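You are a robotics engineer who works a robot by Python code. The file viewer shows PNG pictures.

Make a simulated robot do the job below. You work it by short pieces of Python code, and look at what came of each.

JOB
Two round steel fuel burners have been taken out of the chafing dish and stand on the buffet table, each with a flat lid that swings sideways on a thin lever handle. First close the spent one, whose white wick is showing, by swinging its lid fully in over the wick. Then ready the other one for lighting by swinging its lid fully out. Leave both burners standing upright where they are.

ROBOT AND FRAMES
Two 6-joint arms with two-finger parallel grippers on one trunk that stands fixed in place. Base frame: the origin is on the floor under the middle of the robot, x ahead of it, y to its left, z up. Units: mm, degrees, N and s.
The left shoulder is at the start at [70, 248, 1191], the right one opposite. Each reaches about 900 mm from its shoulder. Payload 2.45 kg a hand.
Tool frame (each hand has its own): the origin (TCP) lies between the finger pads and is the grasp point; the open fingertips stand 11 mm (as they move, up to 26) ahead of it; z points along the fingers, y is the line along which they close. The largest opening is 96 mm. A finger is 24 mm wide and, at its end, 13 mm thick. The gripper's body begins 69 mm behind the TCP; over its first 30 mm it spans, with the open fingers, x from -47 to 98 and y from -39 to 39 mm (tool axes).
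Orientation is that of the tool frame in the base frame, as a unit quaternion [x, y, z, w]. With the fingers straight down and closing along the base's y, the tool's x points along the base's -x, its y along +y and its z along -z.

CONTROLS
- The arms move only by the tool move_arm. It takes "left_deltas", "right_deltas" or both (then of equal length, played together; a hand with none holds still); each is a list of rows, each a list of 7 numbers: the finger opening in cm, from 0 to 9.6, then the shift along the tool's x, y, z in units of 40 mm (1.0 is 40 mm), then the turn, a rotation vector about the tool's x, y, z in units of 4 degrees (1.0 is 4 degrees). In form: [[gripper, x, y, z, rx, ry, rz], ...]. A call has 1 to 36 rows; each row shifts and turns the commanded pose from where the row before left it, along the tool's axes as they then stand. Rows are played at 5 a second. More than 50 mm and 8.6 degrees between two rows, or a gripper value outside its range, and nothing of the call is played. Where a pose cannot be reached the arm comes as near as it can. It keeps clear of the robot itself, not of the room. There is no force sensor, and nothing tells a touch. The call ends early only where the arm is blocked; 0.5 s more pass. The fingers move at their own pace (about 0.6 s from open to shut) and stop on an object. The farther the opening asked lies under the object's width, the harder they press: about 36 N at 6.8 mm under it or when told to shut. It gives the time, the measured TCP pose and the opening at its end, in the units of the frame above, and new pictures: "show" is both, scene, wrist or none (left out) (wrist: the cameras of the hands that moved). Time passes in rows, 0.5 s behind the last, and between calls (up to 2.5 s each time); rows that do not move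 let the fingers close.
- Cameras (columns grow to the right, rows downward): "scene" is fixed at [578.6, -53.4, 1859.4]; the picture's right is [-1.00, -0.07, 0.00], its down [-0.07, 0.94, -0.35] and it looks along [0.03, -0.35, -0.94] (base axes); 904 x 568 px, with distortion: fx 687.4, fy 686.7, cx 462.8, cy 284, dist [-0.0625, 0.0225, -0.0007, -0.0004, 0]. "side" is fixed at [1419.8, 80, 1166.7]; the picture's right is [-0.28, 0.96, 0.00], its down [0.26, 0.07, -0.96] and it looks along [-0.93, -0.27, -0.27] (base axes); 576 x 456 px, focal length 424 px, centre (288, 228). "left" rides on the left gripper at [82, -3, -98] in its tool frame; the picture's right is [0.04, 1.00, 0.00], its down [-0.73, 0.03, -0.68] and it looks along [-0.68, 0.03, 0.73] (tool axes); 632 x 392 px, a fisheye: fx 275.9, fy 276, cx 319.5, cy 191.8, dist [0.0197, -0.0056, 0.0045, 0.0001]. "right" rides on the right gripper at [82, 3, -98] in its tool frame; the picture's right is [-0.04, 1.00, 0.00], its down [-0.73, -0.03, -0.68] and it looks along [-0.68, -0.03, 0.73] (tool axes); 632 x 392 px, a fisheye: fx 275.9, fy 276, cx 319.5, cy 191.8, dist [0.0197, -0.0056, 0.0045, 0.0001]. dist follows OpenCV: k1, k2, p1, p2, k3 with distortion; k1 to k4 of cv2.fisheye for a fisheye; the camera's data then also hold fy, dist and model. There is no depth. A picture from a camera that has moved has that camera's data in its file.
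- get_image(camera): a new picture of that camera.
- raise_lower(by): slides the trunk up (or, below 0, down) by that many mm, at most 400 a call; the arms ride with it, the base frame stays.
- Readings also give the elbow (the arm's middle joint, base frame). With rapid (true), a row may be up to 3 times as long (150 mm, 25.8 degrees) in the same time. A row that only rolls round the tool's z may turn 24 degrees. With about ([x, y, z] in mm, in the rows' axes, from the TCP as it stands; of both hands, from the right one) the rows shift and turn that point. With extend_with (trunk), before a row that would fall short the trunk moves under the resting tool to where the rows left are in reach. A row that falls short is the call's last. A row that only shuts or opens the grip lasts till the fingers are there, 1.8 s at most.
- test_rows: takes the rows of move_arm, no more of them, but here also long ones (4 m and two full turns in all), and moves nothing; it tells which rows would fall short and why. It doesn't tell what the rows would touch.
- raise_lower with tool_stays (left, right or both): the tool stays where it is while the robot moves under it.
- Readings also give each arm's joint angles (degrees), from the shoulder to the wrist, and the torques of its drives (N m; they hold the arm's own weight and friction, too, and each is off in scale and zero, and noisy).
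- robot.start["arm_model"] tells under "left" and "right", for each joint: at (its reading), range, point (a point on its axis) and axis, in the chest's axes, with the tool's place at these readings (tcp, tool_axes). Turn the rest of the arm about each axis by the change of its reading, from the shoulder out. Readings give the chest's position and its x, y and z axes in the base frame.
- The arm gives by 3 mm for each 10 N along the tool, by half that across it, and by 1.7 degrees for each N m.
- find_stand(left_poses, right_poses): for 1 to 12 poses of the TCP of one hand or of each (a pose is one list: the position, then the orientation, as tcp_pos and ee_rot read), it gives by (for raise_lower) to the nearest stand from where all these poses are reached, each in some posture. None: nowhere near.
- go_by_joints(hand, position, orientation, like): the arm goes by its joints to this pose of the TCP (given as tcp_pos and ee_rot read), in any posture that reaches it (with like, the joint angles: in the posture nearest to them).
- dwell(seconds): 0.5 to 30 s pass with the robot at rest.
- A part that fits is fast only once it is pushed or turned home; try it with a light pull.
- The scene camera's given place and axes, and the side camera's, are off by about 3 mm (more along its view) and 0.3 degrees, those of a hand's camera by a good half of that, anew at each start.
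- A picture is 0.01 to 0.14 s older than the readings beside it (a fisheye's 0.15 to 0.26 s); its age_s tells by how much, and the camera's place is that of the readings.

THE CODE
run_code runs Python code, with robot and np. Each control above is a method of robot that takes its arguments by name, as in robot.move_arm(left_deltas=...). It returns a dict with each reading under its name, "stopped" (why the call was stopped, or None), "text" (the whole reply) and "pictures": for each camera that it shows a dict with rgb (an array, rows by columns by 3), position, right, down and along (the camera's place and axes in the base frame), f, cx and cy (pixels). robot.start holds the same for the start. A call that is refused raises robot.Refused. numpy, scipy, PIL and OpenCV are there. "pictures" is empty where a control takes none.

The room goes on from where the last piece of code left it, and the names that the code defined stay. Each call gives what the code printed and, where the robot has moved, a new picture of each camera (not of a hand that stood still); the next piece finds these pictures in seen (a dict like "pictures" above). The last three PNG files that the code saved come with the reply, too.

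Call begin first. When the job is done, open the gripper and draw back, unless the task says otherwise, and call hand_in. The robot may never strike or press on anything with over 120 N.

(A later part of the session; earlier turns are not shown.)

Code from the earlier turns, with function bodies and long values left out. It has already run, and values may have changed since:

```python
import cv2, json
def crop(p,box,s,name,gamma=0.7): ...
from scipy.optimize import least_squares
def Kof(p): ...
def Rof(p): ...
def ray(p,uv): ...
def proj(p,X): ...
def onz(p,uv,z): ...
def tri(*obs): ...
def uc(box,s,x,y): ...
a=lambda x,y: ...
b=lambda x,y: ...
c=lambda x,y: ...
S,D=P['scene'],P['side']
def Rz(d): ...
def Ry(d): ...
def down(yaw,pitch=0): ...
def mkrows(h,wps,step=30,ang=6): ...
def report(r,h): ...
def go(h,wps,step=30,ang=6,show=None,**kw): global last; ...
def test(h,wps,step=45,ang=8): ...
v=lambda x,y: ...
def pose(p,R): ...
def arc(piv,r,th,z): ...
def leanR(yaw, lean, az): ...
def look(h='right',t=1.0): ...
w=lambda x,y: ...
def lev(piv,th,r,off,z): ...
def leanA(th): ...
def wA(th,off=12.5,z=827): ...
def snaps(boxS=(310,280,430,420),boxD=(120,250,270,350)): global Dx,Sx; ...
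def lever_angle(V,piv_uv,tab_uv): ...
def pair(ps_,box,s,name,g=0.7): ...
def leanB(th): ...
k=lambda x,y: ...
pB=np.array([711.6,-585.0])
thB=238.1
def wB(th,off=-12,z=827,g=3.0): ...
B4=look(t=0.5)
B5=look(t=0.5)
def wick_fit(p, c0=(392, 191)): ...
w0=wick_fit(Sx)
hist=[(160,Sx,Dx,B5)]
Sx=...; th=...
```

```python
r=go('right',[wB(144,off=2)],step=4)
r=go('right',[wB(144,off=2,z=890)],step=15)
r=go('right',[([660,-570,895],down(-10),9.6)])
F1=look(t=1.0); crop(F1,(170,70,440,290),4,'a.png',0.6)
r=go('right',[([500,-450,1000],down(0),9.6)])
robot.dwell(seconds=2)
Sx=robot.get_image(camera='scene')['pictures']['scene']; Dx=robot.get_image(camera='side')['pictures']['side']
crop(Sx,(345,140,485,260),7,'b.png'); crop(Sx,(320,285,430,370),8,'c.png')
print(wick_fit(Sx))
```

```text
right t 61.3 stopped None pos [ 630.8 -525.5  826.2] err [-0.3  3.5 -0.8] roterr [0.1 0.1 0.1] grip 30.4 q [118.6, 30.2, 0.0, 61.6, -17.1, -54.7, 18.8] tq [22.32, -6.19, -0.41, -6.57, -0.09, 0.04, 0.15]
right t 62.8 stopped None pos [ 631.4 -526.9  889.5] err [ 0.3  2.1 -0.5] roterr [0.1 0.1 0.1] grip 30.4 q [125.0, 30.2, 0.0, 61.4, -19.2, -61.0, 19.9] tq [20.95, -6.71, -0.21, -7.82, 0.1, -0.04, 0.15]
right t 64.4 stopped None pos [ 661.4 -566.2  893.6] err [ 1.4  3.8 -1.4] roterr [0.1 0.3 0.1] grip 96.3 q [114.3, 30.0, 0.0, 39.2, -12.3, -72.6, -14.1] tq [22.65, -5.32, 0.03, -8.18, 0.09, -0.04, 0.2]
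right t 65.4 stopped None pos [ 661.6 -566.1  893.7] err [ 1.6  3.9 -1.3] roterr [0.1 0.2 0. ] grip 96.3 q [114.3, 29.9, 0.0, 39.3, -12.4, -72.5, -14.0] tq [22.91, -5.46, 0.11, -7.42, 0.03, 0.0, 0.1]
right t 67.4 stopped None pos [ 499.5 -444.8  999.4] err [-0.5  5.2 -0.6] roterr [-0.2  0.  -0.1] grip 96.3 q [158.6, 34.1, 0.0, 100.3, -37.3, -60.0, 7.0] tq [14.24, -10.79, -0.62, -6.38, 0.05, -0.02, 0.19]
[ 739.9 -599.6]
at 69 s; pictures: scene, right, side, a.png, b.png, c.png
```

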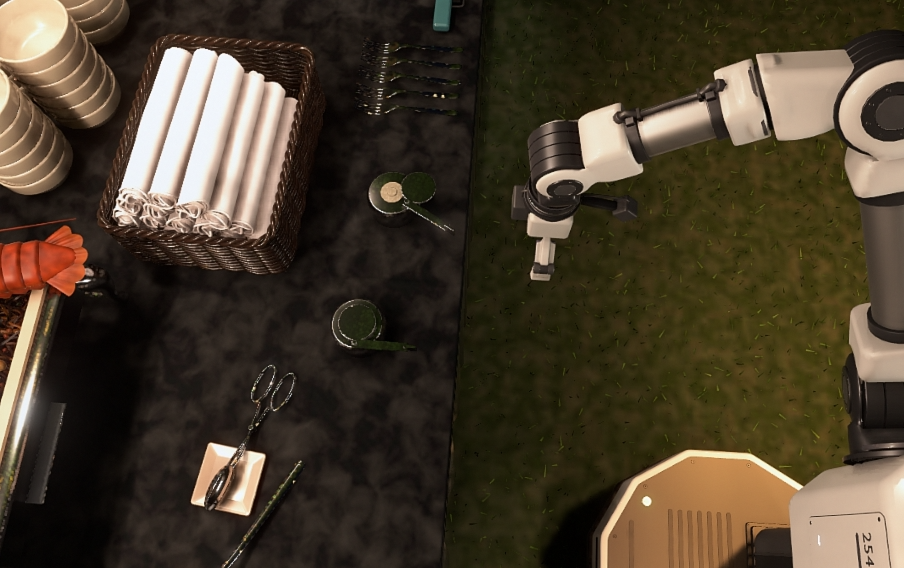

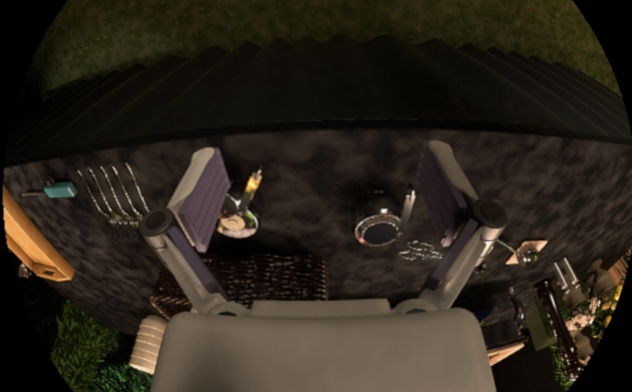

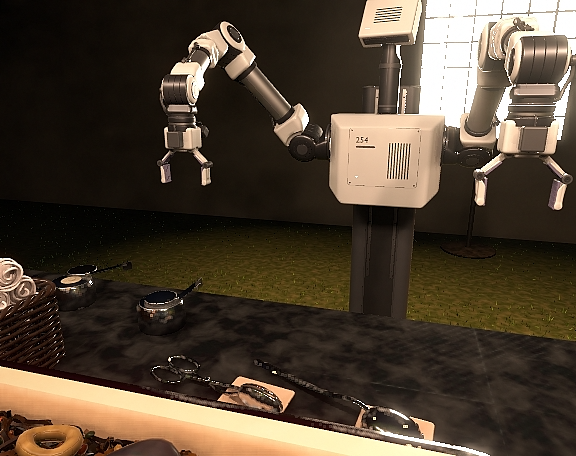

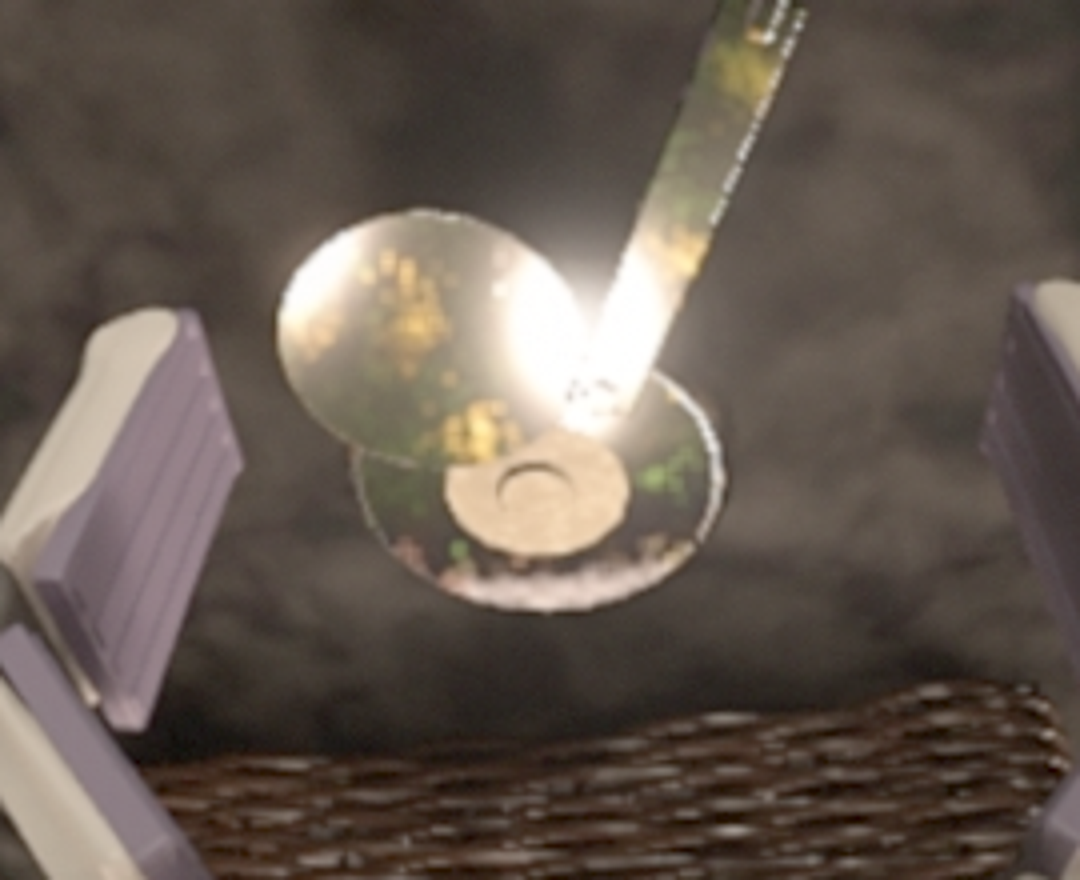

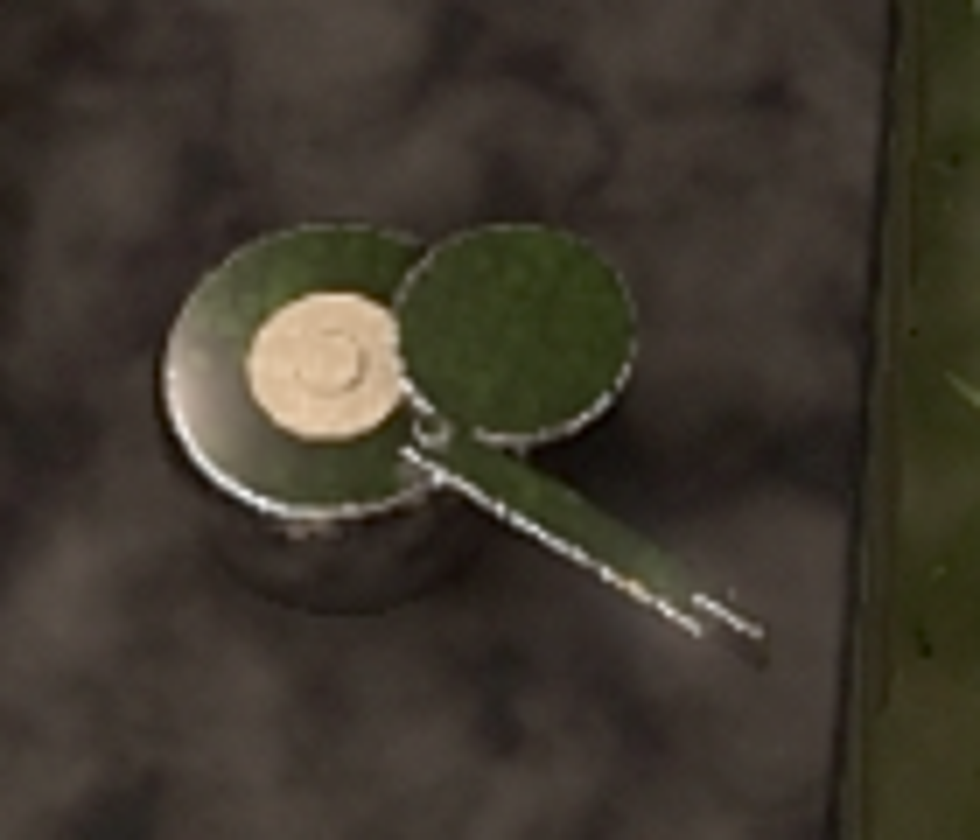

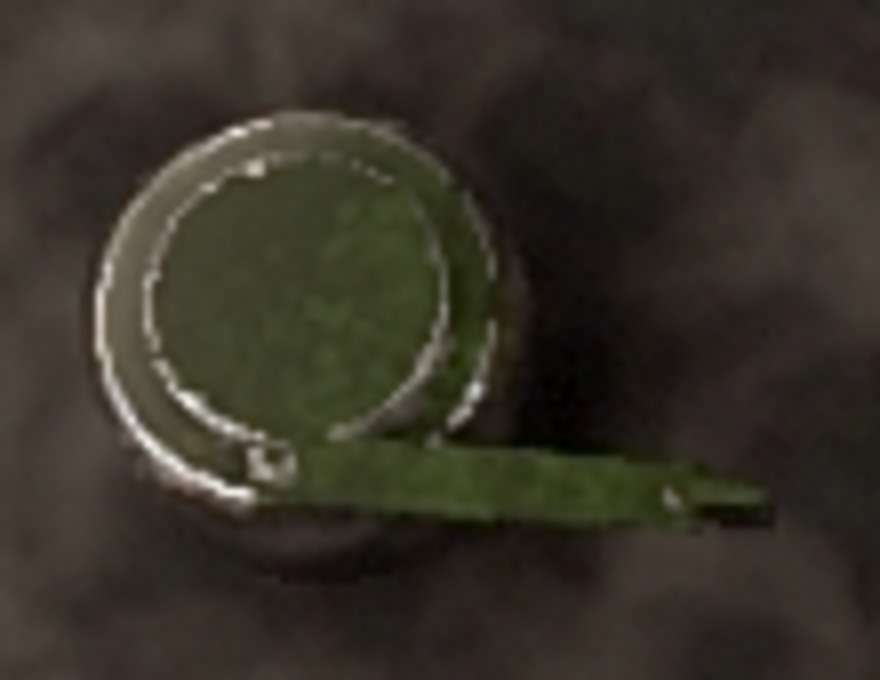

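```python
e=lambda x,y:uc((345,140),7,x,y); f=lambda x,y:uc((320,285),8,x,y)
def ang(c_,p_,l_):
    u=c_-p_;v_=l_-p_; return np.degrees(np.arctan2(u[0]*v_[1]-u[1]*v_[0],u[:2]@v_[:2]))
cB,pv,lB=onz(Sx,e(331,366),814),onz(Sx,e(431,430),818),onz(Sx,e(516,333),820)
cA0,pA0,lA0=onz(S,a(338,308),814),onz(S,a(310,440),818),onz(S,a(468,445),820)
cA,pA1,lA=onz(Sx,f(297,310),814),onz(Sx,f(272,462),818),onz(Sx,f(297,300),820)
print('B now',cB,ang(cB,pv,lB),np.linalg.norm((cB-lB)[:2]))
print('A start',cA0,ang(cA0,pA0,lA0),np.linalg.norm((cA0-lA0)[:2]))
print('A now',cA,ang(cA,pA1,lA),np.linalg.norm((cA-lA)[:2]))
```

```text
B now [ 740.3 -599.2  814. ] -90.65332446399067 45.81100251112759
A start [ 768.6 -361.1  814. ] -85.4689208209627 46.4108251330564
A now [ 770.5 -361.4  814. ] -1.4643275113835756 0.8899459225489329
at 69 s; pictures: none, as the robot has not moved
```

Request:
hand_in()

```text
Handed in.
```

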